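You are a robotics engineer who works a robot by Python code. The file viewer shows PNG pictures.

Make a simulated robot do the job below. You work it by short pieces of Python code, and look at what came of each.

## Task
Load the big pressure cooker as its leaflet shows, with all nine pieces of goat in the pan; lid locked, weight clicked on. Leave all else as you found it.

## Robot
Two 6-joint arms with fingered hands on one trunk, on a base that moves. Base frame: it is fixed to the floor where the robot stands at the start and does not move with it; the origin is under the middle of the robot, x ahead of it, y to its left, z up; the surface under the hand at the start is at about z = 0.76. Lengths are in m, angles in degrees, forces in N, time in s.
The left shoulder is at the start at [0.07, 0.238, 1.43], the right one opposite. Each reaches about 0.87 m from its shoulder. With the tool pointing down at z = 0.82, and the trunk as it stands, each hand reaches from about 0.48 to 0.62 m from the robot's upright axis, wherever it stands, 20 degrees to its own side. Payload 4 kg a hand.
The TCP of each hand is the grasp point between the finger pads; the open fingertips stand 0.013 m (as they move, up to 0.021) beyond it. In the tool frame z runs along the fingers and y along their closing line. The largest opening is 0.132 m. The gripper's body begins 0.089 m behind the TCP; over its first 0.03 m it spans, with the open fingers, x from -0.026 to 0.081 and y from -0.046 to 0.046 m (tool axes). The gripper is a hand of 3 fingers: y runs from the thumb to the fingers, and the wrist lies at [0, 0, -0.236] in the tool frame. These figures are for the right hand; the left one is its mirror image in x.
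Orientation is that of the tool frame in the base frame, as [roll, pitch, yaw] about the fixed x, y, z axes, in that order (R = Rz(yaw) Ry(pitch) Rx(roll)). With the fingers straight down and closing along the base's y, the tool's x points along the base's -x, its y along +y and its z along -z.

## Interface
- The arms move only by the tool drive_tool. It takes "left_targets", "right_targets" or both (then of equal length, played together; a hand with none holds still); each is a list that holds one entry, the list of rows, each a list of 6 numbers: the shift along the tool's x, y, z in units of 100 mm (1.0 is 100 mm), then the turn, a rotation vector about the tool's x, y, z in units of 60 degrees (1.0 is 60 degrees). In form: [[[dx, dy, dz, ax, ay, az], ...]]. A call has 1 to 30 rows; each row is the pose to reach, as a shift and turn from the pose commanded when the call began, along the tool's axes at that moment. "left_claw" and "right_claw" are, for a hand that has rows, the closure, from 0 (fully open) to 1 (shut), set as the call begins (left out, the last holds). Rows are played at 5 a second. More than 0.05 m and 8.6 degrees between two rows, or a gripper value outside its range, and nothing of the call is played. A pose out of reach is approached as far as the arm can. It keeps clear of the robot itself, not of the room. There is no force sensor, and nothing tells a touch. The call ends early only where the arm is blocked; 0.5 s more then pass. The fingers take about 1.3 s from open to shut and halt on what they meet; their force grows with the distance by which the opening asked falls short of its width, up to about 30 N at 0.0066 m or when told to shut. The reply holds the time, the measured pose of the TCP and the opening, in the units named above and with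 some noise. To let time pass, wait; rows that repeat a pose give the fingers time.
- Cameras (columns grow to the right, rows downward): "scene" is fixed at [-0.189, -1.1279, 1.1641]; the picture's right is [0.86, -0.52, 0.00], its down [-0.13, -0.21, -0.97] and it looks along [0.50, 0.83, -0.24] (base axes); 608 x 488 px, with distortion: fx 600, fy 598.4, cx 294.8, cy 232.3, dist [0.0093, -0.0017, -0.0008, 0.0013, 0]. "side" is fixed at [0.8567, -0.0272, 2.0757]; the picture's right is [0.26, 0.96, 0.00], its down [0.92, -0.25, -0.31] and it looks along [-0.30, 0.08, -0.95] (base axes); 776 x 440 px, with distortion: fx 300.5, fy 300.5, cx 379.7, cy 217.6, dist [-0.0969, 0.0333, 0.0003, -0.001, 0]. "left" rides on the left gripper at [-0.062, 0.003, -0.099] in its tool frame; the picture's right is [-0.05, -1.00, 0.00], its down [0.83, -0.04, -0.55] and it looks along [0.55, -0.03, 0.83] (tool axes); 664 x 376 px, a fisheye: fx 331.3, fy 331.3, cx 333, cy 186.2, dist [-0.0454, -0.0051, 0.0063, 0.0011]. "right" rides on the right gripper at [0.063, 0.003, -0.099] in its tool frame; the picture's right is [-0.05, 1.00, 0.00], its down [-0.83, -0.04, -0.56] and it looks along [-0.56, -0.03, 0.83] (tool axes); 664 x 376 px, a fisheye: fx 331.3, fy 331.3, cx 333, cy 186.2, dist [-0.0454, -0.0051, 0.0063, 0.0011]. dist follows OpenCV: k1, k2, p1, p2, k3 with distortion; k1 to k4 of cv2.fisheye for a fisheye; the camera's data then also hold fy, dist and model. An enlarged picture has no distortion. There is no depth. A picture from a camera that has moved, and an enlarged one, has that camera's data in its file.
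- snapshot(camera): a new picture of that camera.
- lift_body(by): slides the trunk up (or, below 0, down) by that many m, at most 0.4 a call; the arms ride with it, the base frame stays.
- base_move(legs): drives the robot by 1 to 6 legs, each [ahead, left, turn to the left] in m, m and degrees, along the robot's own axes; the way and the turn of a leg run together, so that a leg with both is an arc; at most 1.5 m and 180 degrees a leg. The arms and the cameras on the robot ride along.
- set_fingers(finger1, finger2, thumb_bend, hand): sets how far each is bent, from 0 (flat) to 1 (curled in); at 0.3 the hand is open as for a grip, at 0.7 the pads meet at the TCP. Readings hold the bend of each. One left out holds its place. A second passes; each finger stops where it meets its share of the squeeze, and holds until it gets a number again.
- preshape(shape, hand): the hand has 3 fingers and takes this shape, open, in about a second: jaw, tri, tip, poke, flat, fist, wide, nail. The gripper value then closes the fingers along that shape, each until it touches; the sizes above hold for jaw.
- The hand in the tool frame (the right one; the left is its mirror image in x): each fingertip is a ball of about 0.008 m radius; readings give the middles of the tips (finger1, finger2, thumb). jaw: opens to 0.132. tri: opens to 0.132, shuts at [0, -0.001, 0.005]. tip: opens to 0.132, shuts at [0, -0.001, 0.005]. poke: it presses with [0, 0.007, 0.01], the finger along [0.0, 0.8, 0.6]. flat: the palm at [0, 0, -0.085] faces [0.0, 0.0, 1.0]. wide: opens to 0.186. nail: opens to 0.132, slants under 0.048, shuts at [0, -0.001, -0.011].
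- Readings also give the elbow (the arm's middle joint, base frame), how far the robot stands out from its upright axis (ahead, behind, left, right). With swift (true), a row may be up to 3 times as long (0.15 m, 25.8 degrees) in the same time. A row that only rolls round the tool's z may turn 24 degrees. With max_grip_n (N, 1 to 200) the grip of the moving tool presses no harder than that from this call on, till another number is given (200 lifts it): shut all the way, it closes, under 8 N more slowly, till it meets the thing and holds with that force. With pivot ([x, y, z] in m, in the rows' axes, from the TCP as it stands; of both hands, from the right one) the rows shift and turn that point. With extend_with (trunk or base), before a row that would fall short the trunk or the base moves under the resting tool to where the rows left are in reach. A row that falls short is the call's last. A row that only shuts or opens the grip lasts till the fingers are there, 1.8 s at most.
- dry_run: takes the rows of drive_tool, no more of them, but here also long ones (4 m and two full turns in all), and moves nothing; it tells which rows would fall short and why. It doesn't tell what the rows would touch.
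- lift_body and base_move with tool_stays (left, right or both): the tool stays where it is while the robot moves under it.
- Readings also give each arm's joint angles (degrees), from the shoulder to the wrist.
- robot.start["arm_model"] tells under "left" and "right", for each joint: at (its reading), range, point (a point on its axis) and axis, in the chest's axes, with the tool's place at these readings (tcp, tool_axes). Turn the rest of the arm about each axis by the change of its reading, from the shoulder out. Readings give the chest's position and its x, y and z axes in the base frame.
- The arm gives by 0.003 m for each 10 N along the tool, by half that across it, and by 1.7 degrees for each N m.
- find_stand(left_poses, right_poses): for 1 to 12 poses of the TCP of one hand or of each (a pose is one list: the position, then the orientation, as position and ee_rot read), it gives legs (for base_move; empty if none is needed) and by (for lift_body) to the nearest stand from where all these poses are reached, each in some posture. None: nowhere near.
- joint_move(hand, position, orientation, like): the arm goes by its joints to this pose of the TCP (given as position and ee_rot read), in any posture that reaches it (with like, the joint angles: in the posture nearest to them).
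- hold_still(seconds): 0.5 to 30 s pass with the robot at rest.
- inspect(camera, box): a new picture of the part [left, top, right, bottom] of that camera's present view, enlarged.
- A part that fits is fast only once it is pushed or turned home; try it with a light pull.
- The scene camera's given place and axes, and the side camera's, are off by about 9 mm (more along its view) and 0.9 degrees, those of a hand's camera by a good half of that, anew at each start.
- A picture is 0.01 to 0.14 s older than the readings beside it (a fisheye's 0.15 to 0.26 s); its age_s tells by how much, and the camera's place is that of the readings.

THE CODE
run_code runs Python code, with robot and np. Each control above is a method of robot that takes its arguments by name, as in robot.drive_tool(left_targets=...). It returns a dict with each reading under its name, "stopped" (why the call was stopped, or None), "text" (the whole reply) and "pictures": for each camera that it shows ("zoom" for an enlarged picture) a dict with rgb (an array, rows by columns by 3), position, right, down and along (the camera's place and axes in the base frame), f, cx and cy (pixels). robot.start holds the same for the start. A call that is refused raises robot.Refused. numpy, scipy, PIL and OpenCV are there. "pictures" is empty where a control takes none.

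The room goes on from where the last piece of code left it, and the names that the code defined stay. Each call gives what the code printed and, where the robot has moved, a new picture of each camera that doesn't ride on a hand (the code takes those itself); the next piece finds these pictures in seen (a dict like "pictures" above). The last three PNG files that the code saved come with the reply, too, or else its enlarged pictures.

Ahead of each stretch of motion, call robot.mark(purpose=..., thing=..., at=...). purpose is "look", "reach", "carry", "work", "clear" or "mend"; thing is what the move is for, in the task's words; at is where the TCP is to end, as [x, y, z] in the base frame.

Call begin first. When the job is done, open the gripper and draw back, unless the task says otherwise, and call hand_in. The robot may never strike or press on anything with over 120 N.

Request:
begin()

```text
The code runs in /workdir/runs/start0.
time_s: 0.0
left_position: [0.4932, 0.2045, 0.9822]
left_ee_rot: [180.0, -0.1, 180.0]
left_finger_gap: 0.1317
left_shape: jaw
left_bend: [0.3, 0.3, 0.3]
left_fingertips: [[-0.0116, 0.0733, 0.0045], [0.0116, 0.0741, 0.0052], [-0.0001, -0.0756, 0.0037]]
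left_joint angles: [15.9, -5.9, 0.0, 96.0, -6.1, -111.8, 89.3]
left_elbow: [0.1887, 0.202, 1.1312]
right_position: [0.4749, -0.2028, 0.9591]
right_ee_rot: [180.0, -0.2, -180.0]
right_finger_gap: 0.1319
right_shape: jaw
right_bend: [0.3, 0.3, 0.3]
right_fingertips: [[0.0119, 0.0742, 0.0044], [-0.0121, 0.0743, 0.0047], [0.0005, -0.0753, 0.0038]]
right_joint angles: [11.9, -6.3, 0.0, 96.7, -6.5, -108.5, -90.8]
right_elbow: [0.1636, -0.2035, 1.1249]
trunk travel left (down, up): [-0.875, 0.065]
robot x, y, heading: [0.0029, -0.002, 0.1]
stands out: [0.58, 0.235, 0.298, 0.298]
chest position: [0.0035, -0.0001, 1.429]
chest axes: [[1.0, 0.0, -0.0024], [0.0, 1.0, 0.0], [0.0024, 0.0, 1.0]]
at 0 s; pictures: scene, side
```

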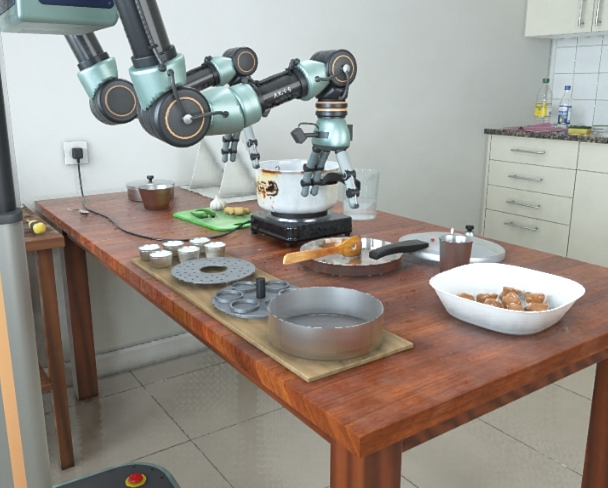

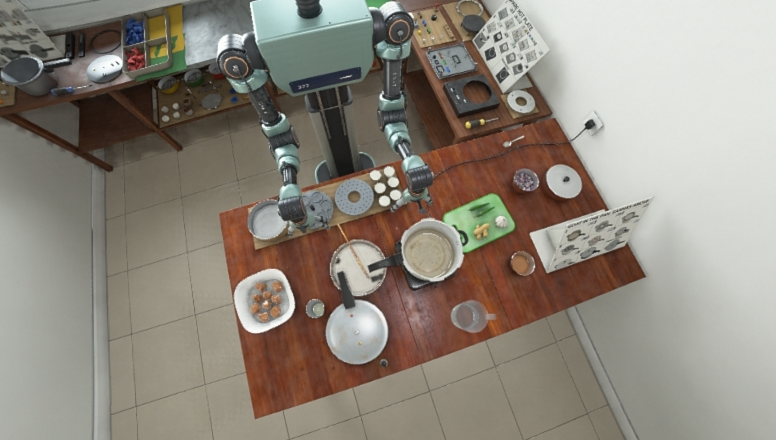

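```python
import numpy as np, cv2
from PIL import Image
print(robot.start.keys())
def save(p,name):
    Image.fromarray(p['rgb']).save(name)
r=robot.inspect(camera='side',box=[520,180,670,290]); save(r['pictures']['zoom'],'a.png')
print(r['text'])
r=robot.inspect(camera='side',box=[220,150,440,290]); save(r['pictures']['zoom'],'b.png')
r=robot.inspect(camera='side',box=[300,200,520,380]); save(r['pictures']['zoom'],'c.png')
print({k:v for k,v in r['pictures']['zoom'].items() if k!='rgb'})
```

```text
dict_keys(['stopped', 'text', 'time_s', 'left_position', 'left_ee_rot', 'left_finger_gap', 'left_shape', 'left_bend', 'left_fingertips', 'left_joint angles', 'left_elbow', 'right_position', 'right_ee_rot', 'right_finger_gap', 'right_shape', 'right_bend', 'right_fingertips', 'right_joint angles', 'right_elbow', 'trunk travel left (down, up)', 'robot x, y, heading', 'stands out', 'chest position', 'chest axes', 'pictures', 'arm_model'])
3.74 times; it has an f, cx and cy of its own
{'position': array([ 0.8567, -0.0272,  2.0757]), 'right': array([0.2645, 0.9644, 0.    ]), 'down': array([ 0.9163, -0.2513, -0.3118]), 'along': array([-0.3007,  0.0825, -0.9501]), 'f': 707.5, 'cx': 311.6, 'cy': 42.3, 'age_s': 0.119}
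at 0 s; pictures: a.png, b.png, c.png
```

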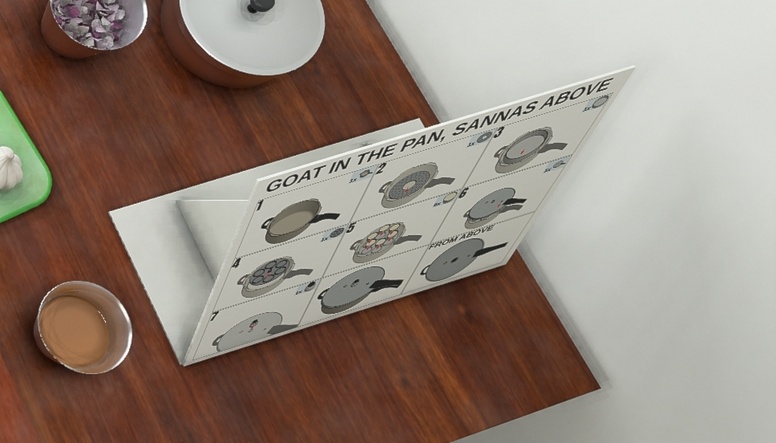

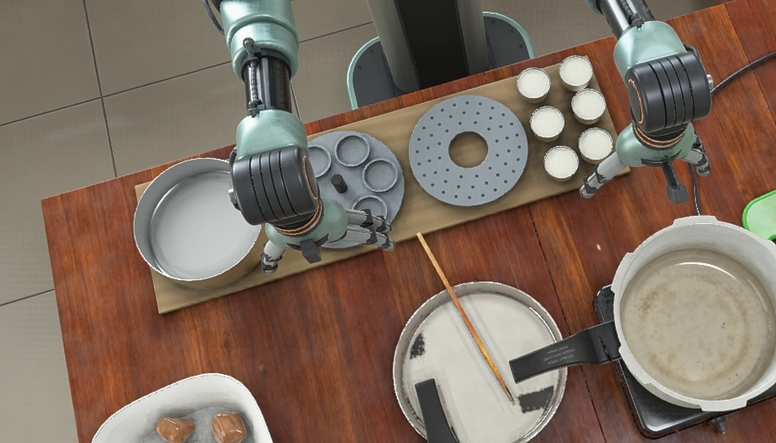

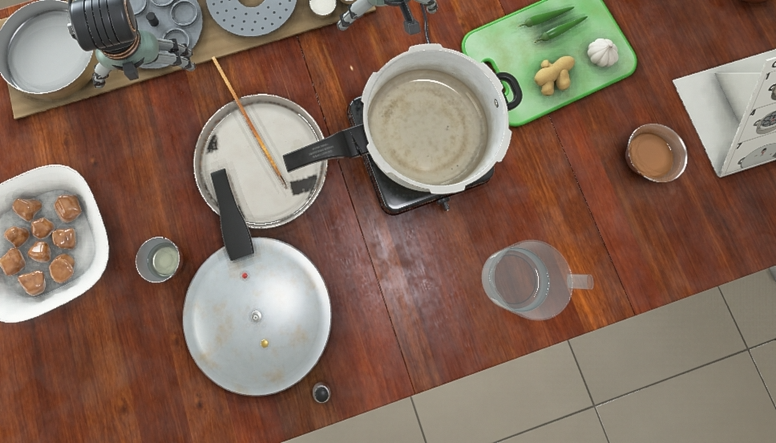

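```python
r=robot.inspect(camera='side',box=[540,192,660,277]); pz=r['pictures']['zoom']; save(pz,'a.png')
print(r['text'], pz['rgb'].shape)
r=robot.inspect(camera='side',box=[543,212,613,272]); pz2=r['pictures']['zoom']; save(pz2,'b.png')
print(r['text'], pz2['rgb'].shape)
r=robot.inspect(camera='side',box=[585,195,655,255]); pz3=r['pictures']['zoom']; save(pz3,'c.png')
```

```text
4.86 times; it has an f, cx and cy of its own (443, 776, 3)
6.98 times; it has an f, cx and cy of its own (443, 776, 3)
at 0 s; pictures: a.png, b.png, c.png
```

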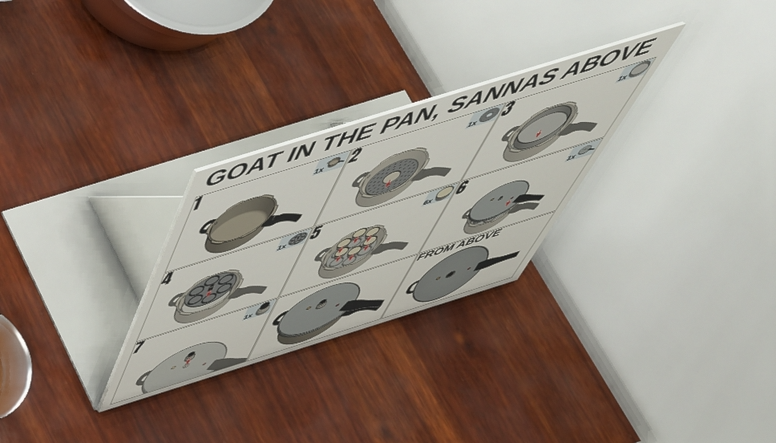

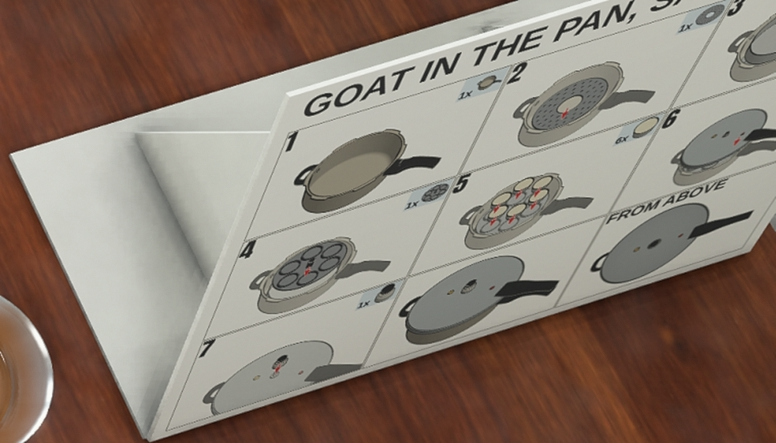

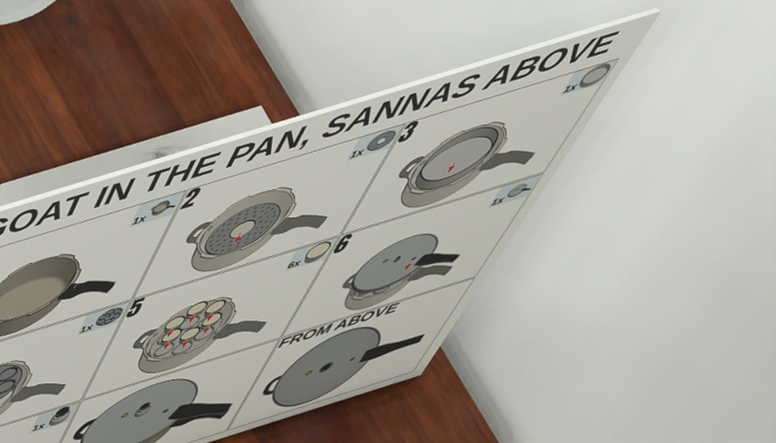

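```python
def ray(p,u,v):
    d=p['along']+p['right']*(u-p['cx'])/p['f']+p['down']*(v-p['cy'])/p['f']
    return d/np.linalg.norm(d)
def proj(p,X):
    X=np.asarray(X,float)-p['position']
    z=X@p['along']
    return np.stack([p['cx']+p['f']*(X@p['right'])/z, p['cy']+p['f']*(X@p['down'])/z],-1)
def onz(p,u,v,z):
    d=ray(p,u,v); t=(z-p['position'][2])/d[2]; return p['position']+t*d
def tri(obs):
    A=np.zeros((3,3));b=np.zeros(3)
    for p,u,v in obs:
        d=ray(p,u,v);M=np.eye(3)-np.outer(d,d);A+=M;b+=M@p['position']
    X=np.linalg.solve(A,b)
    return X,[float(np.linalg.norm(np.cross(X-p['position'],ray(p,u,v)))) for p,u,v in obs]
src=np.float32([[197,172],[684,24],[519,281],[98,410]])
def conv(pa,pb,pts):
    return np.float32([proj(pb,pa['position']+ray(pa,u,v)) for u,v in pts])
W,H=1500,1200
dst=np.float32([[0,0],[W,0],[W,H],[0,H]])
acc=np.zeros((H,W,3));cnt=np.zeros((H,W,1))
for box in [[540,230,600,275],[548,212,608,250],[580,205,640,245],[598,194,658,234],[580,222,640,262],[570,226,620,266]]:
    p=robot.inspect(camera='side',box=box)['pictures']['zoom']
    M=cv2.getPerspectiveTransform(conv(pz,p,src),dst)
    im=cv2.warpPerspective(p['rgb'],M,(W,H),flags=cv2.INTER_CUBIC)
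    m=cv2.warpPerspective(np.ones(p['rgb'].shape[:2],np.float32),M,(W,H))>0.99
    m=cv2.erode(m.astype(np.uint8),np.ones((9,9)))[...,None]
    acc+=im*m;cnt+=m
Image.fromarray((acc/np.maximum(cnt,1)).astype(np.uint8)).save('a.png')
```

```text
at 0 s; pictures: a.png
```

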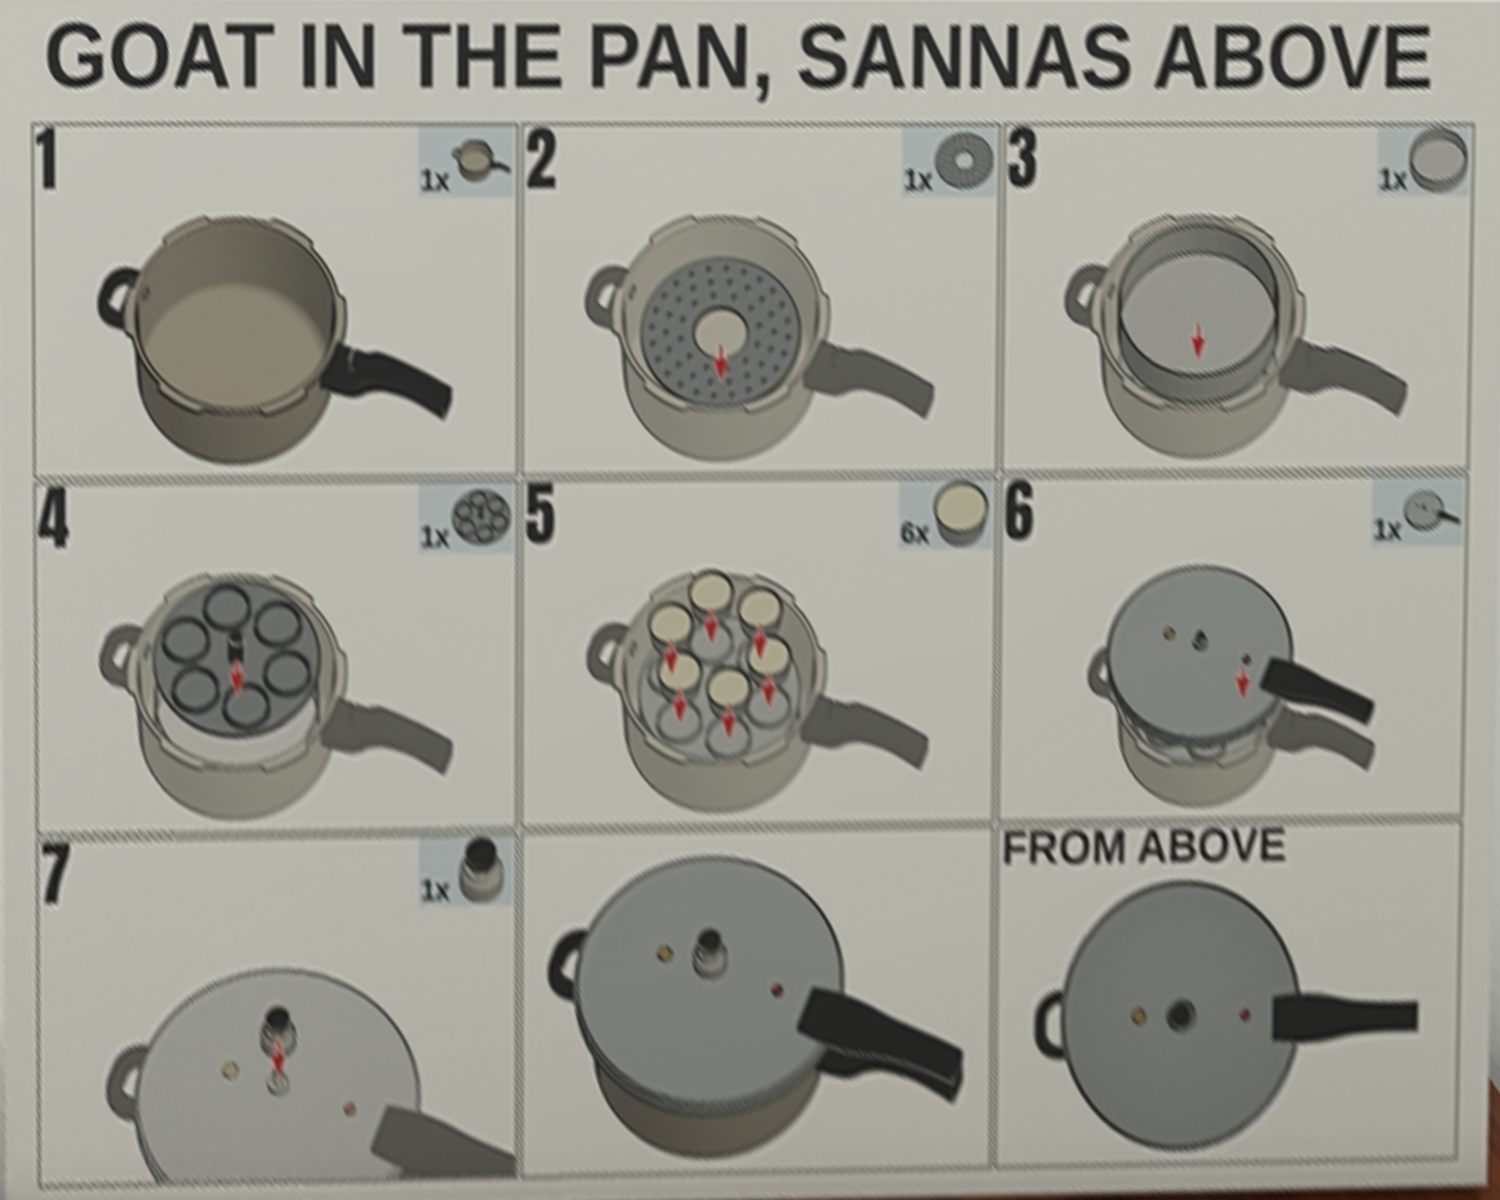

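```python
Z={}
def zoom(cam,box,name=None,key=None):
    p=robot.inspect(camera=cam,box=box)['pictures']['zoom']
    if name: save(p,name)
    if key: Z[key]=p
    return p
zoom('scene',[125,215,275,335],'a.png','s_cups')
zoom('scene',[200,255,400,385],'b.png','s_pan')
zoom('scene',[235,145,385,265],'c.png','s_pot')
```

```text
at 0 s; pictures: a.png, b.png, c.png
```

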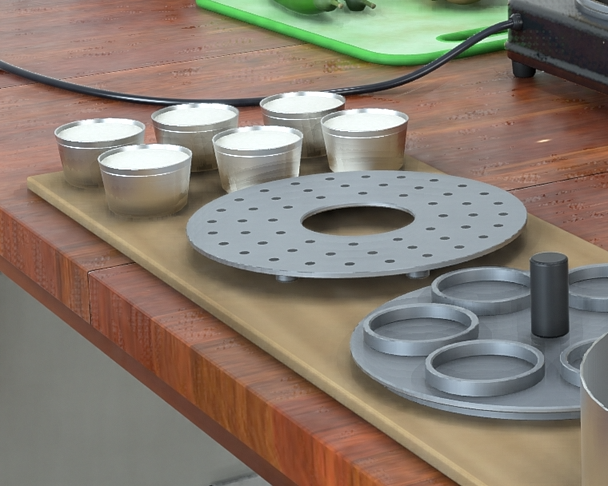

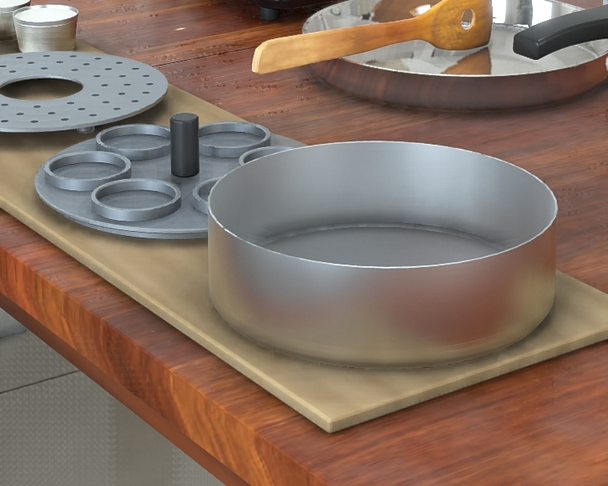

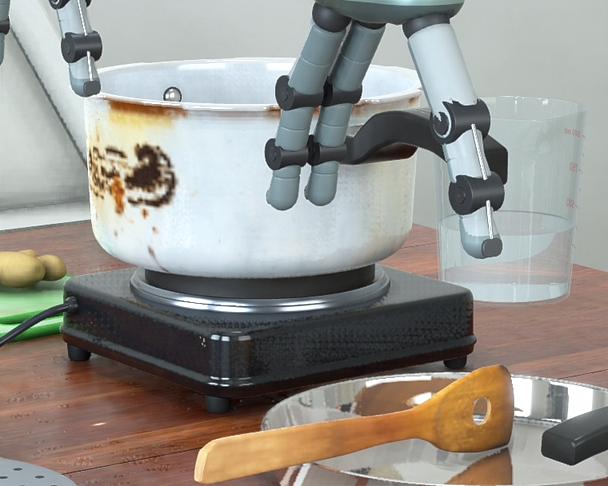

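```python
zoom('scene',[350,190,520,310],'a.png','s_lid')
zoom('scene',[420,230,600,350],'b.png','s_goat')
pl=robot.snapshot(camera='left')['pictures']['left']; pr=robot.snapshot(camera='right')['pictures']['right']
Z['L0']=pl;Z['R0']=pr
Image.fromarray(np.vstack([pl['rgb'],pr['rgb']])).save('c.png')
print({k:v for k,v in pl.items() if k!='rgb'})
print(robot.start['arm_model'])
```

```text
{'position': array([0.5537, 0.2066, 1.0824]), 'right': array([ 0.0523, -0.9987,  0.001 ]), 'down': array([-0.8299, -0.0429,  0.5562]), 'along': array([-0.5553, -0.0299, -0.831 ]), 'f': 331.3, 'cx': 333.0, 'cy': 186.2, 'fy': 331.3, 'dist': array([-0.0454, -0.0051,  0.0063,  0.0011]), 'model': 'fisheye', 'age_s': 0.172}
{'left': {'at': [15.88, -5.89, 0.0, 95.98, -6.1, -111.76, 89.34], 'range': [[-66.0, 170.0], [-23.0, 147.0], [0.0, 0.0], [2.0, 144.0], [-164.0, 164.0], [-115.0, 115.0], [-172.0, 172.0]], 'point': [[0.0666, 0.1679, 0.0006], [0.0666, 0.2377, 0.0006], [0.093, 0.2278, -0.0913], [0.1834, 0.2048, -0.2976], [0.2881, 0.2028, -0.2874], [0.4871, 0.2051, -0.2072], [0.4873, 0.2051, -0.2622]], 'axis': [[0.0, -1.0, 0.0], [0.9612, 0.0, 0.2759], [0.0, 0.0, 0.0], [-0.0283, -0.9947, 0.0986], [-0.9273, -0.0107, -0.3741], [0.0115, -0.9999, 0.0001], [-0.0036, 0.0001, 1.0]], 'slides': [False, False, False, False, False, False, False], 'tcp': [0.4879, 0.2051, -0.4435], 'tool_axes': [[-1.0, 0.0001, -0.0036], [0.0001, 1.0, -0.0001], [0.0036, -0.0001, -1.0]]}, 'right': {'at': [11.9, -6.33, 0.0, 96.75, -6.53, -108.53, -90.78], 'range': [[-66.0, 170.0], [-23.0, 147.0], [0.0, 0.0], [2.0, 144.0], [-164.0, 164.0], [-115.0, 115.0], [-172.0, 172.0]], 'point': [[0.0666, -0.1679, 0.0006], [0.0666, -0.2377, 0.0006], [0.0866, -0.2271, -0.0929], [0.1623, -0.2023, -0.3047], [0.2675, -0.2004, -0.3005], [0.4706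, -0.2031, -0.2315], [0.4708, -0.2031, -0.2865]], 'axis': [[0.0, -1.0, 0.0], [-0.978, 0.0, -0.2085], [0.0, 0.0, 0.0], [0.023, -0.9939, -0.1079], [0.9469, -0.013, 0.3213], [-0.0136, -0.9999, -0.0001], [0.0037, 0.0001, -1.0]], 'slides': [False, False, False, False, False, False, False], 'tcp': [0.4715, -0.2031, -0.4679], 'tool_axes': [[-1.0, 0.0, -0.0037], [0.0, 1.0, 0.0001], [0.0037, 0.0001, -1.0]]}}
at 0 s; pictures: a.png, b.png, c.png
```

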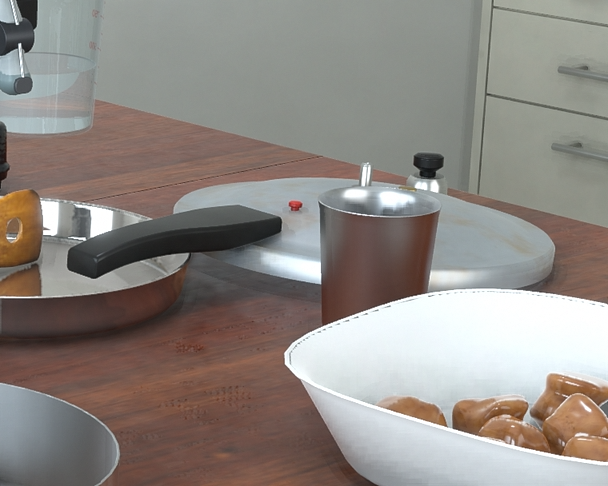

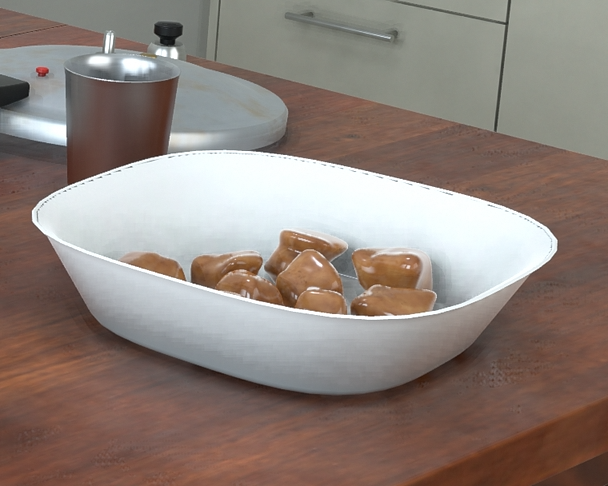

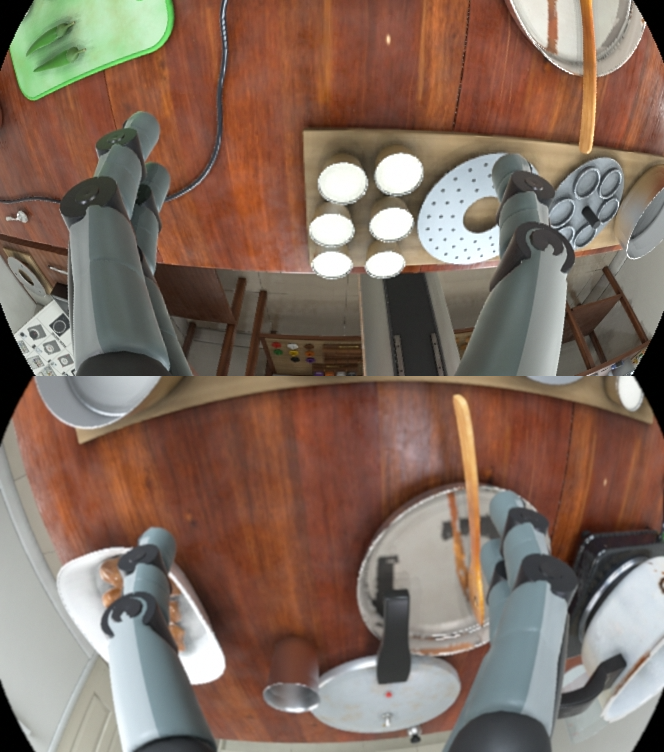

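```python
zoom('scene',[270,110,390,215],'a.png','s_rh')
zoom('scene',[195,100,295,180],'b.png','s_lh')
zoom('side',[265,170,445,240],'c.png','t_hands')
from scipy.spatial.transform import Rotation as Rot
def Rm(e): return Rot.from_euler('xyz',e,degrees=True).as_matrix()
S=robot.start
tips={}
for h in ['left','right']:
    R=Rm(S[h+'_ee_rot']); P=np.array(S[h+'_position'])
    tips[h]=np.array([P+R@np.array(t) for t in S[h+'_fingertips']])
    print(h,tips[h])
print(proj(Z['s_rh'],tips['right']),proj(Z['s_lh'],tips['left']),proj(Z['t_hands'],tips['right']),proj(Z['t_hands'],tips['left']))
```

```text
left [[0.50479213 0.2778     0.97767976]
 [0.48159094 0.2786     0.97702025]
 [0.49329354 0.1289     0.97849983]]
right [[ 0.46298471 -0.1286      0.95474157]
 [ 0.48698352 -0.1285      0.95435779]
 [ 0.47438674 -0.2781      0.95530177]]
[[234.37852011 364.02302845]
 [280.01602819 359.95348725]
 [466.43093536 416.4863882 ]] [[293.20588395 336.12400275]
 [243.3793207  340.85729953]
 [436.0609388  374.60334838]] [[275.88793786 291.40317886]
 [281.65881728 315.68644945]
 [116.89944874 344.45718957]] [[714.92559315 214.06583963]
 [707.69443642 191.45324447]
 [555.60023358 242.81400858]]
at 0 s; pictures: a.png, b.png, c.png
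```

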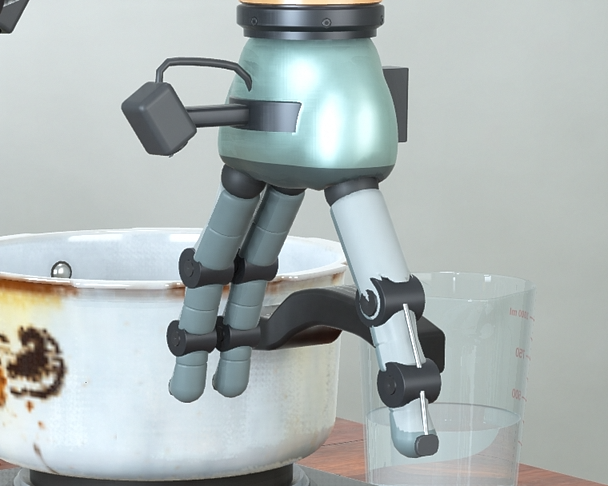

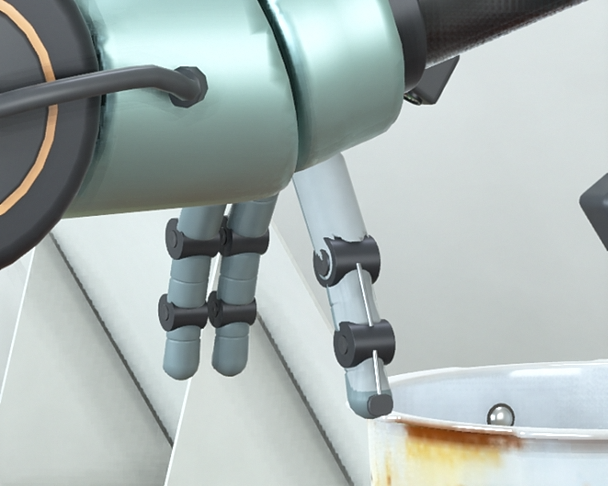

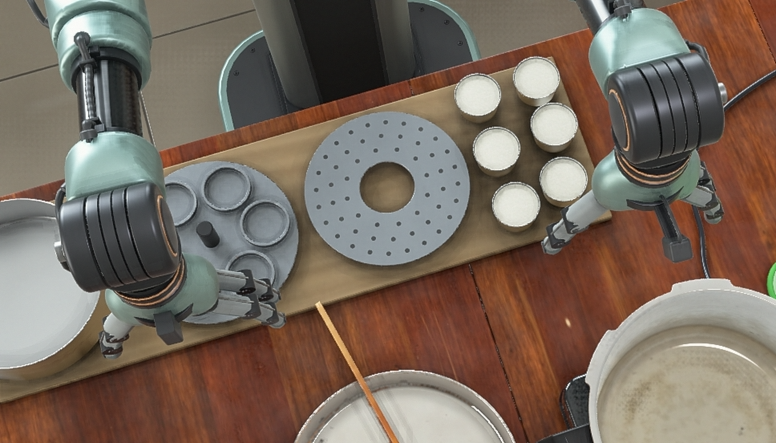

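```python
p=zoom('left',[280,110,560,290],'a.png','L0_board'); print({k:v for k,v in p.items() if k!='rgb'})
p=zoom('left',[470,0,664,260],'b.png','L0_rack');print({k:v for k,v in p.items() if k!='rgb'})
p=zoom('right',[250,190,500,376],'c.png','R0_lid');print({k:v for k,v in p.items() if k!='rgb'})
```

```text
{'position': array([0.5537, 0.2066, 1.0824]), 'right': array([ 0.0523, -0.9987,  0.001 ]), 'down': array([-0.8299, -0.0429,  0.5562]), 'along': array([-0.5553, -0.0299, -0.831 ]), 'f': 627.3, 'cx': 105.3, 'cy': 295.5, 'age_s': 0.172}
{'position': array([0.5537, 0.2066, 1.0824]), 'right': array([ 0.0523, -0.9987,  0.001 ]), 'down': array([-0.8299, -0.0429,  0.5562]), 'along': array([-0.5553, -0.0299, -0.831 ]), 'f': 260.8, 'cx': 104.7, 'cy': 559.0, 'age_s': 0.172}
{'position': array([ 0.4137, -0.2016,  1.0566]), 'right': array([5.240e-02, 9.987e-01, 4.000e-04]), 'down': array([ 0.8311, -0.0438,  0.5544]), 'along': array([ 0.5537, -0.0287, -0.8323]), 'f': 693.8, 'cx': 205.7, 'cy': 67.4, 'age_s': 0.193}
at 0 s; pictures: a.png, b.png, c.png
```

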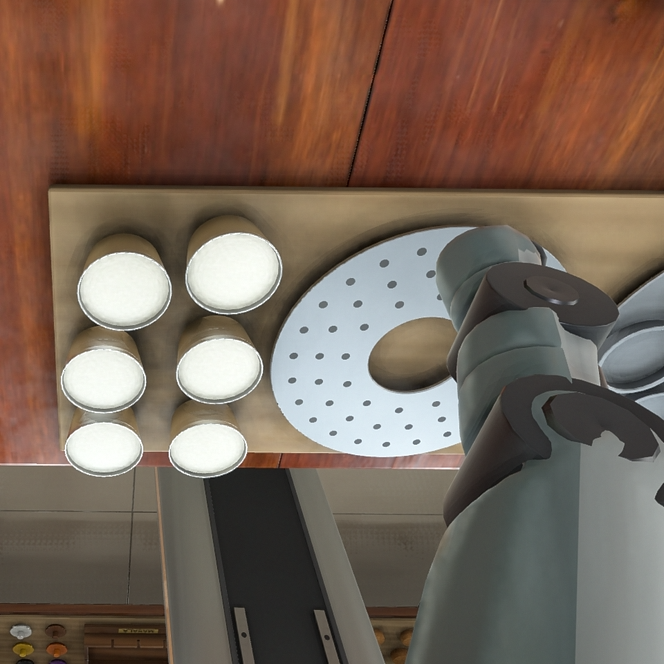

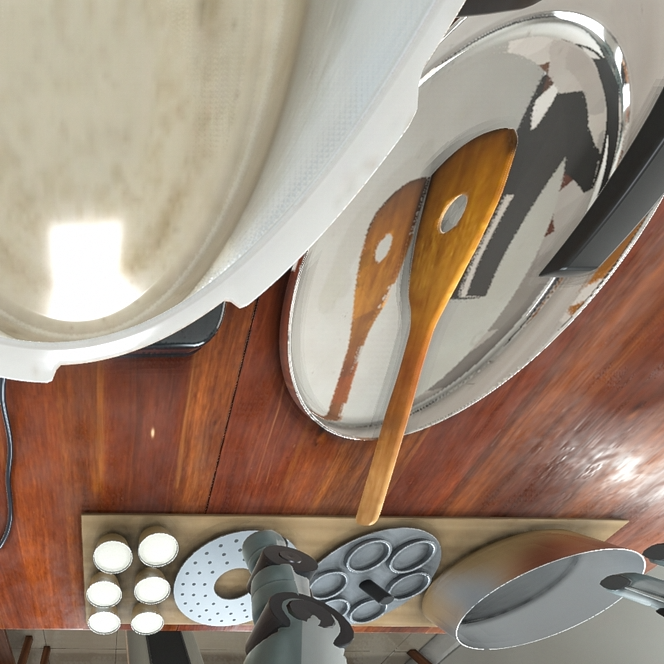

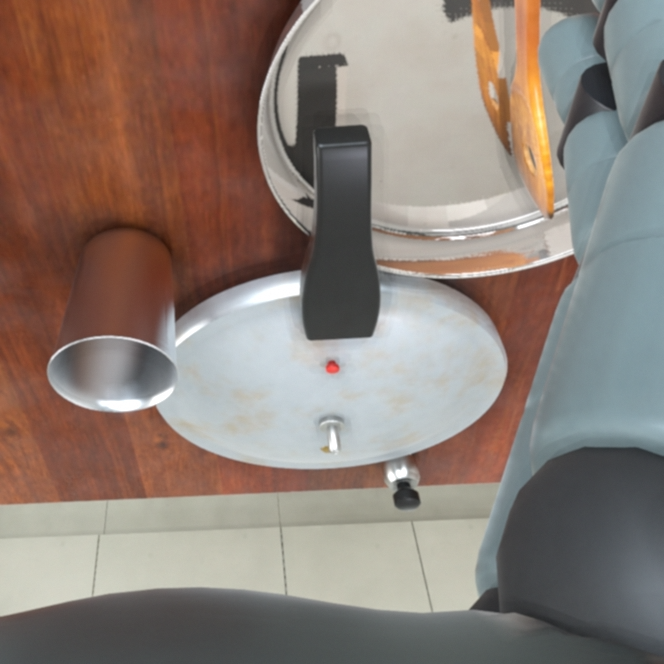

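```python
zoom('side',[310,265,410,375],'a.png','t_lid')
zoom('side',[360,210,480,295],'b.png','t_pot')
p=zoom('right',[0,0,664,200],'c.png','R0_wide');print({k:v for k,v in p.items() if k!='rgb'})
```

```text
{'position': array([ 0.4137, -0.2016,  1.0566]), 'right': array([5.240e-02, 9.987e-01, 4.000e-04]), 'down': array([ 0.8311, -0.0438,  0.5544]), 'along': array([ 0.5537, -0.0287, -0.8323]), 'f': 154.8, 'cx': 331.8, 'cy': 331.8, 'age_s': 0.193}
at 0 s; pictures: a.png, b.png, c.png
```

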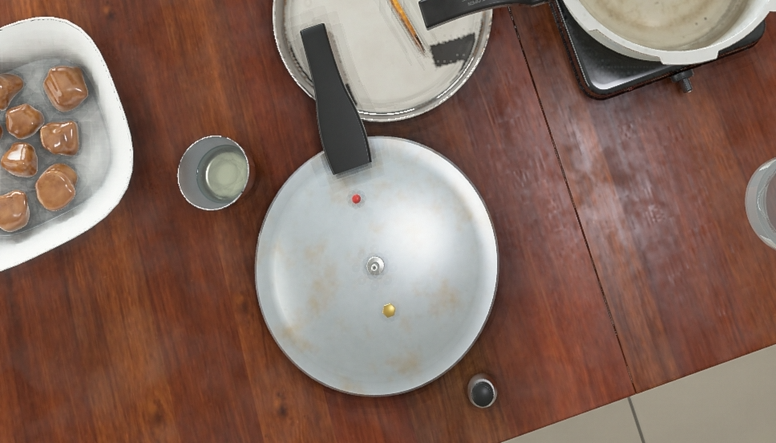

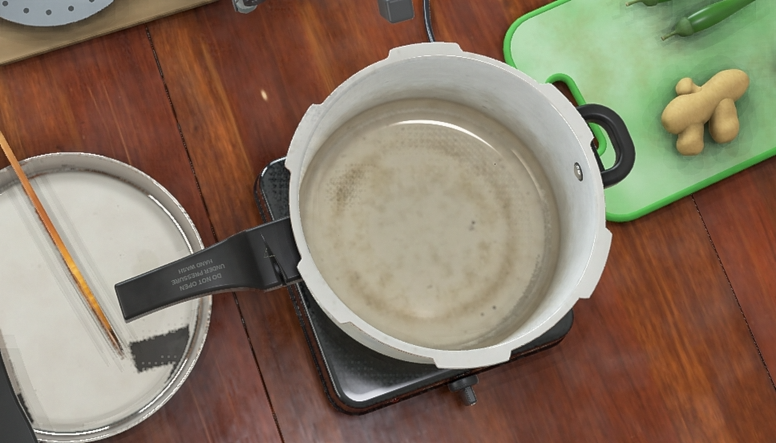

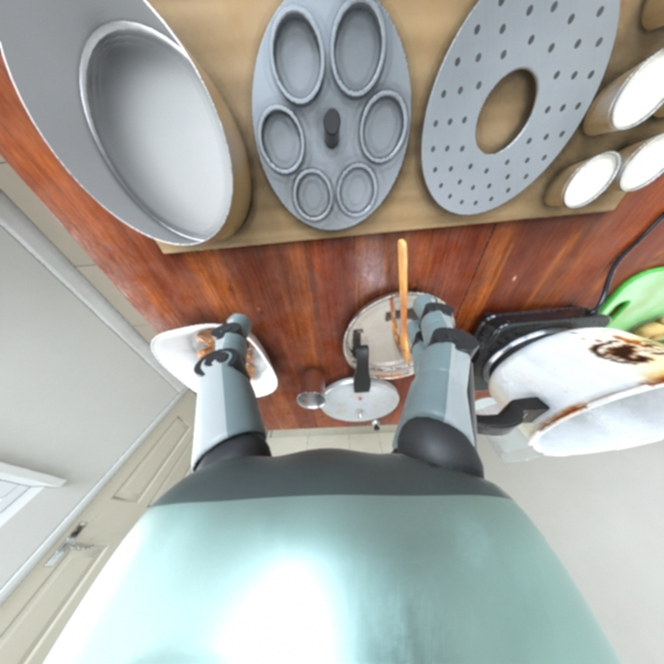

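```python
from scipy.optimize import least_squares
camof=lambda k: {'s':'scene','t':'side','L':'left','R':'right'}[k[0]]
corr={c:np.zeros(6) for c in ['scene','side','left','right']}
def fix(p,cam,c=None):
    c=corr[cam] if c is None else c
    A=np.stack([p['right'],p['down'],p['along']],1)
    U,_,Vt=np.linalg.svd(A);A=U@Vt
    B=A@Rot.from_rotvec(c[3:]).as_matrix()
    q=dict(p);q['position']=p['position']+A@c[:3];q['right'],q['down'],q['along']=B[:,0],B[:,1],B[:,2]
    return q
def C(k): return fix(Z[k],camof(k))
OBS={
'cA':[('t_hands',536,79),('s_cups',100,131),('L0_board',104,448)],
'cB':[('t_hands',477,96),('s_cups',145,158),('L0_board',208,449)],
'cC':[('t_hands',554,126),('s_cups',195,115),('L0_board',103.5,379)],
'cD':[('t_hands',497,149),('s_cups',257,139),('L0_board',220,370)],
'cE':[('t_hands',564,180),('s_cups',302,103),('L0_board',124,290)],
'cF':[('t_hands',516,204),('s_cups',364,122),('L0_board',233,273)],
'triv':[('t_hands',387,187),('s_cups',357,219),('R0_wide',506,113)],
'knob':[('t_hands',205,229),('s_cups',549,258),('s_pan',184,117),('R0_wide',332,121)],
'speck':[('t_hands',568,323),('s_cups',544,140),('L0_rack',152,433),('R0_wide',514,278),('t_pot',264,94)],
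'b1':[('t_hands',553,57),('s_cups',27,178)],
'b2':[('t_hands',612,218),('L0_board',49,189)],
'b3':[('L0_rack',630,521),('R0_wide',163,252)],
'red':[('t_lid',356,199),('s_lid',295,203),('R0_lid',332,368)],
'vent':[('t_lid',374,267),('s_lid',367,163),('R0_lid',334,451)],
'wt':[('t_lid',482,394),('s_lid',429,155),('R0_lid',406,500)],
'tumb':[('t_lid',213,173),('s_lid',379,201),('R0_lid',112,374)],
'rivet':[('t_pot',578,171),('s_pot',172,95)],
'lh1':[('t_lid',301,31),('R0_lid',316,143),('s_lid',68,250)],
}
KNOWN=[(tips['right'][0],'s_rh',186,383),(tips['right'][1],'s_rh',230,379),(tips['right'][2],'s_rh',414,437),
(tips['left'][0],'s_lh',229,359),(tips['left'][1],'s_lh',179,363),(tips['left'][2],'s_lh',368,396),
(tips['left'][2],'t_hands',550,246),(tips['left'][0],'t_hands',712,217),(tips['right'][1],'t_hands',277,319),(tips['right'][2],'t_hands',111,349)]
ZK={'speck':(0.76,0.004)}
def BA(verbose=True):
    names=list(OBS); cams=list(corr)
    x0=np.concatenate([np.concatenate([corr[c] for c in cams])]+[tri([(C(k),u,v) for k,u,v in OBS[n]])[0] for n in names])
    def res(x,lab=None):
        cs={c:x[6*i:6*i+6] for i,c in enumerate(cams)}
        out=[];cache={}
        def P(k):
            if k not in cache: cache[k]=fix(Z[k],camof(k),cs[camof(k)])
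            return cache[k]
        for c in cams:
            s=1 if c in('scene','side') else 0.55
            out+=list(cs[c][:3]/(np.array([.005,.005,.008])*s))+list(cs[c][3:]/(np.radians(.6)*s))
        for i,n in enumerate(names):
            X=x[24+3*i:27+3*i]
            for k,u,v in OBS[n]:
                e=(proj(P(k),X)-[u,v]); out+=list(e/1.3)
                if lab is not None: lab.append((n,k,e.round(1)))
            if n in ZK: out.append((X[2]-ZK[n][0])/ZK[n][1])
        for X,k,u,v in KNOWN:
            e=(proj(P(k),X)-[u,v]); out+=list(e/2.5)
            if lab is not None: lab.append(('K',k,e.round(1)))
        return np.array(out)
    s=least_squares(res,x0,loss='soft_l1',f_scale=2)
    for i,c in enumerate(cams): corr[c]=s.x[6*i:6*i+6]
    pts={n:s.x[24+3*i:27+3*i] for i,n in enumerate(names)}
    if verbose:
        lab=[];res(s.x,lab)
        print([l for l in lab if np.abs(l[2]).max()>1.8])
        for c in cams: print(c,(corr[c][:3]*1000).round(1),np.degrees(corr[c][3:]).round(2))
        for n in names: print(n,pts[n].round(4))
    return pts
np.set_printoptions(suppress=True,precision=4,linewidth=160)
PT=BA()
```

```text
[('lh1', 't_lid', array([-2.5, -6.1])), ('lh1', 'R0_lid', array([ 2.7, -0.3])), ('lh1', 's_lid', array([20.2,  0.5])), ('K', 's_rh', array([-2. , -0.3])), ('K', 's_lh', array([3. , 1.6]))]
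scene [ 3.  -8.1 -5.2] [-0.01  0.86  0.44]
side [ 0.4 -0.3  5.2] [0.11 0.16 0.27]
left [-0.   0.9  0.6] [-0.1  -0.31  0.22]
right [ 4.5  1.4 -7.4] [-0.88  0.49 -0.17]
cA [0.2416 0.1934 0.7978]
cB [0.244  0.1254 0.7978]
cC [0.3009 0.1965 0.7977]
cD [0.3115 0.128  0.7978]
cE [0.3654 0.1883 0.7977]
cF [0.379  0.1306 0.7973]
triv [0.3162 0.0039 0.7825]
knob [ 0.3247 -0.192   0.8144]
speck [0.5098 0.1516 0.7612]
b1 [0.2062 0.2244 0.7674]
b2 [0.4122 0.2304 0.7734]
b3 [ 0.4362 -0.4793  0.7737]
red [ 0.8241 -0.1336  0.8074]
vent [ 0.8924 -0.131   0.8253]
wt [ 1.0356 -0.0588  0.7965]
tumb [ 0.7619 -0.2632  0.8458]
rivet [0.6765 0.3407 0.932 ]
lh1 [ 0.6335 -0.1509  0.8082]
at 0 s; pictures: none, as the robot has not moved
```

```python
del OBS['lh1']
PT=BA()
def circ(c,r,n=180):
    a=np.linspace(0,2*np.pi,n,endpoint=False)
    return np.stack([c[0]+r*np.cos(a),c[1]+r*np.sin(a),np.full(n,c[2])],1)
def fitcirc(obs,x0,fixz=None):
    # obs: list of (picture, [(u,v)...])
    def res(x):
        z=x[2] if fixz is None else fixz
        out=[]
        for p,pts in obs:
            Q=proj(p,circ([x[0],x[1],z],x[3],1440))
            for u,v in pts:
                X=onz(p,u,v,z); sg=np.sign(np.hypot(X[0]-x[0],X[1]-x[1])-x[3])
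                d=np.hypot(Q[:,0]-u,Q[:,1]-v);i=d.argmin()
                t=Q[(i+1)%1440]-Q[i-1];t/=np.linalg.norm(t)
                w=np.array([u,v])-Q[i]
                out.append(t[0]*w[1]-t[1]*w[0])
        if fixz is not None: out.append((x[2]-fixz)*1000)
        return np.array(out)
    s=least_squares(res,x0,diff_step=1e-4,x_scale=0.01)
    return s.x, float(np.sqrt(np.mean(s.fun**2)))
def overlay(p,curves,name=None,scale=1,pts=()):
    im=cv2.resize(p['rgb'],None,fx=scale,fy=scale,interpolation=cv2.INTER_CUBIC).copy()
    cols=[(255,0,0),(0,200,0),(0,0,255),(255,0,255),(0,200,200),(255,160,0)]
    for i,cv_ in enumerate(curves):
        for q in (proj(p,cv_)+0.5)*scale-0.5:
            if np.all(np.abs(q)<5000): cv2.circle(im,(int(round(q[0])),int(round(q[1]))),1,cols[i%6],-1)
    for X in pts:
        q=(proj(p,X)+0.5)*scale-0.5
        cv2.drawMarker(im,(int(round(q[0])),int(round(q[1]))),(255,0,0),cv2.MARKER_CROSS,10,1)
    if name: Image.fromarray(im).save(name)
    return im
zoom('side',[235,190,305,250],'a.png','t_pan')
zoom('scene',[245,150,345,230],'b.png','s_pot2')
zoom('right',[450,150,664,376],'c.png','R0_pot')
```

```text
[('K', 's_lh', array([3. , 1.5]))]
scene [ 2.4 -7.7 -4.9] [0.01 0.89 0.4 ]
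side [ 0.4 -0.1  4.8] [0.11 0.16 0.24]
left [-0.2  0.9  0.5] [-0.09 -0.27  0.2 ]
right [ 3.1  1.9 -7.5] [-0.85  0.58 -0.21]
cA [0.2417 0.1932 0.7977]
cB [0.2441 0.1252 0.7977]
cC [0.301  0.1964 0.7976]
cD [0.3116 0.1278 0.7978]
cE [0.3655 0.1882 0.7976]
cF [0.3791 0.1305 0.7973]
triv [0.3161 0.0035 0.7825]
knob [ 0.3246 -0.1925  0.8145]
speck [0.51   0.1516 0.7612]
b1 [0.2064 0.2242 0.7674]
b2 [0.4124 0.2304 0.7733]
b3 [ 0.4367 -0.4806  0.7735]
red [ 0.8242 -0.1339  0.8077]
vent [ 0.8925 -0.1311  0.8256]
wt [ 1.0359 -0.0587  0.7968]
tumb [ 0.7619 -0.2635  0.8462]
rivet [0.6766 0.3408 0.9321]
at 0 s; pictures: a.png, b.png, c.png
```

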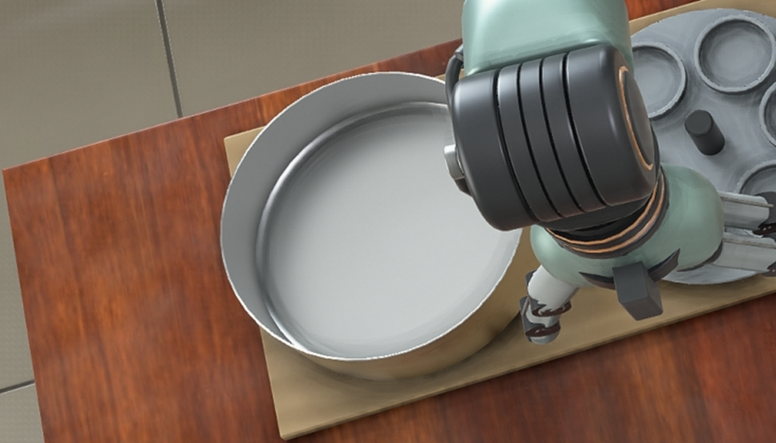

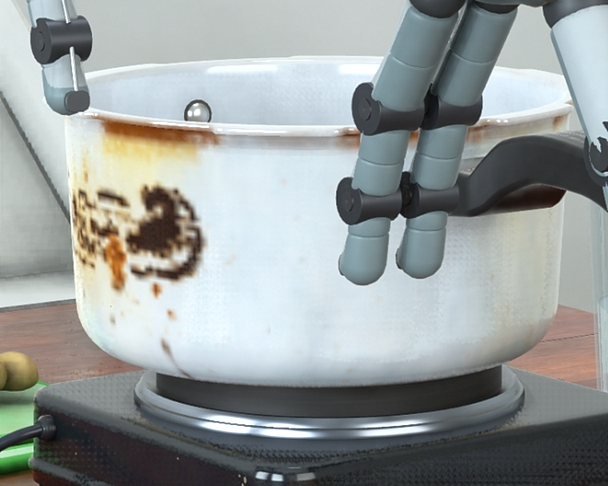

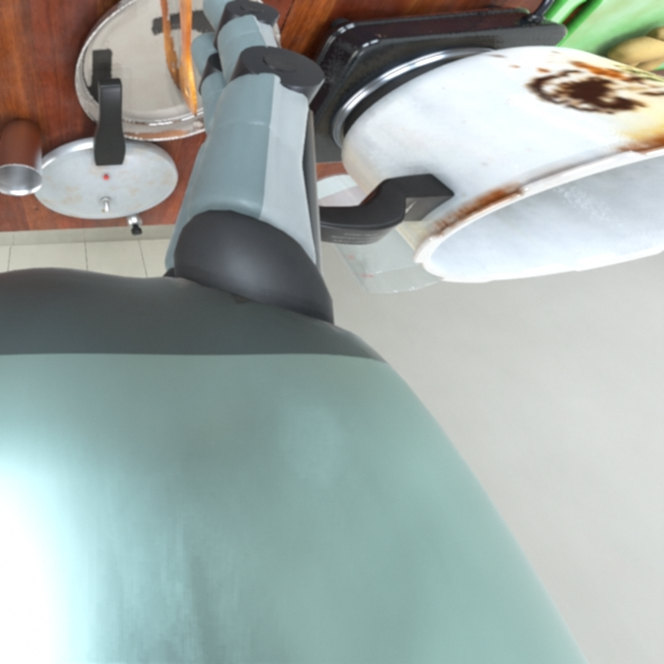

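```python
pan,e=fitcirc([(C('t_pan'),[(221,235),(240,160),(300,100),(380,72),(440,80),(250,315),(300,349),(350,359),(420,345),(490,295),(520,240)]),
 (C('s_pan'),[(209,200),(260,159),(370,141),(480,155),(557,207),(500,252),(390,267),(280,252)])],[0.33,-0.38,0.83,0.09]);print('pan',pan,e)
triv,e=fitcirc([(C('t_hands'),[(305,190),(387,111),(470,186),(390,266),(330,132),(445,131),(447,243),(328,243)]),
 (C('s_cups'),[(187,228),(360,171),(527,212),(360,274),(250,185),(460,180)])],[0.316,0.003,0.782,0.08]);print('triv',triv,e)
hole,e=fitcirc([(C('t_hands'),[(360,187),(387,161),(415,187),(387,213)]),(C('s_cups'),[(300,222),(357,203),(415,217),(357,236)])],[0.316,0.003,0.782,0.03]);print('hole',hole,e)
pot,e=fitcirc([(C('t_pot'),[(299,205),(310,160),(360,89),(440,57),(520,78),(580,140),(597,210),(575,285),(510,340),(440,351),(360,318),(312,257)]),
 (C('s_pot2'),[(300,61),(200,66),(300,126),(200,122),(110,108),(520,113)])],[0.68,0.22,0.95,0.11]);print('pot',pot,e)
lid,e=fitcirc([(C('t_lid'),[(256,268),(376,396),(498,265),(400,138),(290,180),(463,178),(462,352),(291,355)]),
 (C('s_lid'),[(173,210),(555,250),(480,203),(250,181)]),(C('R0_lid'),[(507,365),(330,469),(200,447),(450,440)])],[0.89,-0.13,0.78,0.12]);print('lid',lid,e)
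rack,e=fitcirc([(C('t_hands'),[(298,240),(210,161),(270,182),(280,290)]),(C('s_pan'),[(35,178),(150,235),(70,214)]),(C('R0_wide'),[(252,100),(412,110),(335,229),(285,206),(385,197)])],[0.325,-0.192,0.78,0.09]);print('rack',rack,e)
cupc,e=fitcirc([(C('t_hands'),[(492,204),(540,204),(516,181),(516,227)]),(C('s_cups'),[(321,122),(409,120),(364,108),(364,135)]),(C('L0_board'),[(185,268),(283,272),(233,232),(233,315)])],[0.379,0.13,0.797,0.025]);print('cup',cupc,e)
a=overlay(C('t_pot'),[circ(pot,pot[3]),circ(pot,pot[3]+.007),circ(pot,pot[3]+.014)],'a.png',2)
a=overlay(C('s_pot2'),[circ(pot,pot[3]),circ(pot,pot[3]+.007),circ([pot[0],pot[1],0.85],pot[3]),circ([pot[0],pot[1],0.83],0.085)],'b.png',2)
a=overlay(C('s_pan'),[circ(pan,pan[3]),circ([pan[0],pan[1],0.772],pan[3]),circ(rack,rack[3]),circ(triv,triv[3])],'c.png',2)
```

```text
pan [ 0.3322 -0.3924  0.8246  0.091 ] 1.134817883496091
triv [0.3167 0.0039 0.7821 0.09  ] 1.2899324639852647
hole [0.3165 0.0037 0.7823 0.0302] 0.4664342891352995
pot [0.6756 0.2341 0.9542 0.1095] 2.2305464674808126
lid [ 0.8895 -0.1299  0.7812  0.126 ] 2.5870636231609265
rack [ 0.3245 -0.1931  0.7761  0.0928] 1.3721956080383357
cup [0.3786 0.1301 0.7976 0.0262] 1.2378234781373871
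at 0 s; pictures: a.png, b.png, c.png
```

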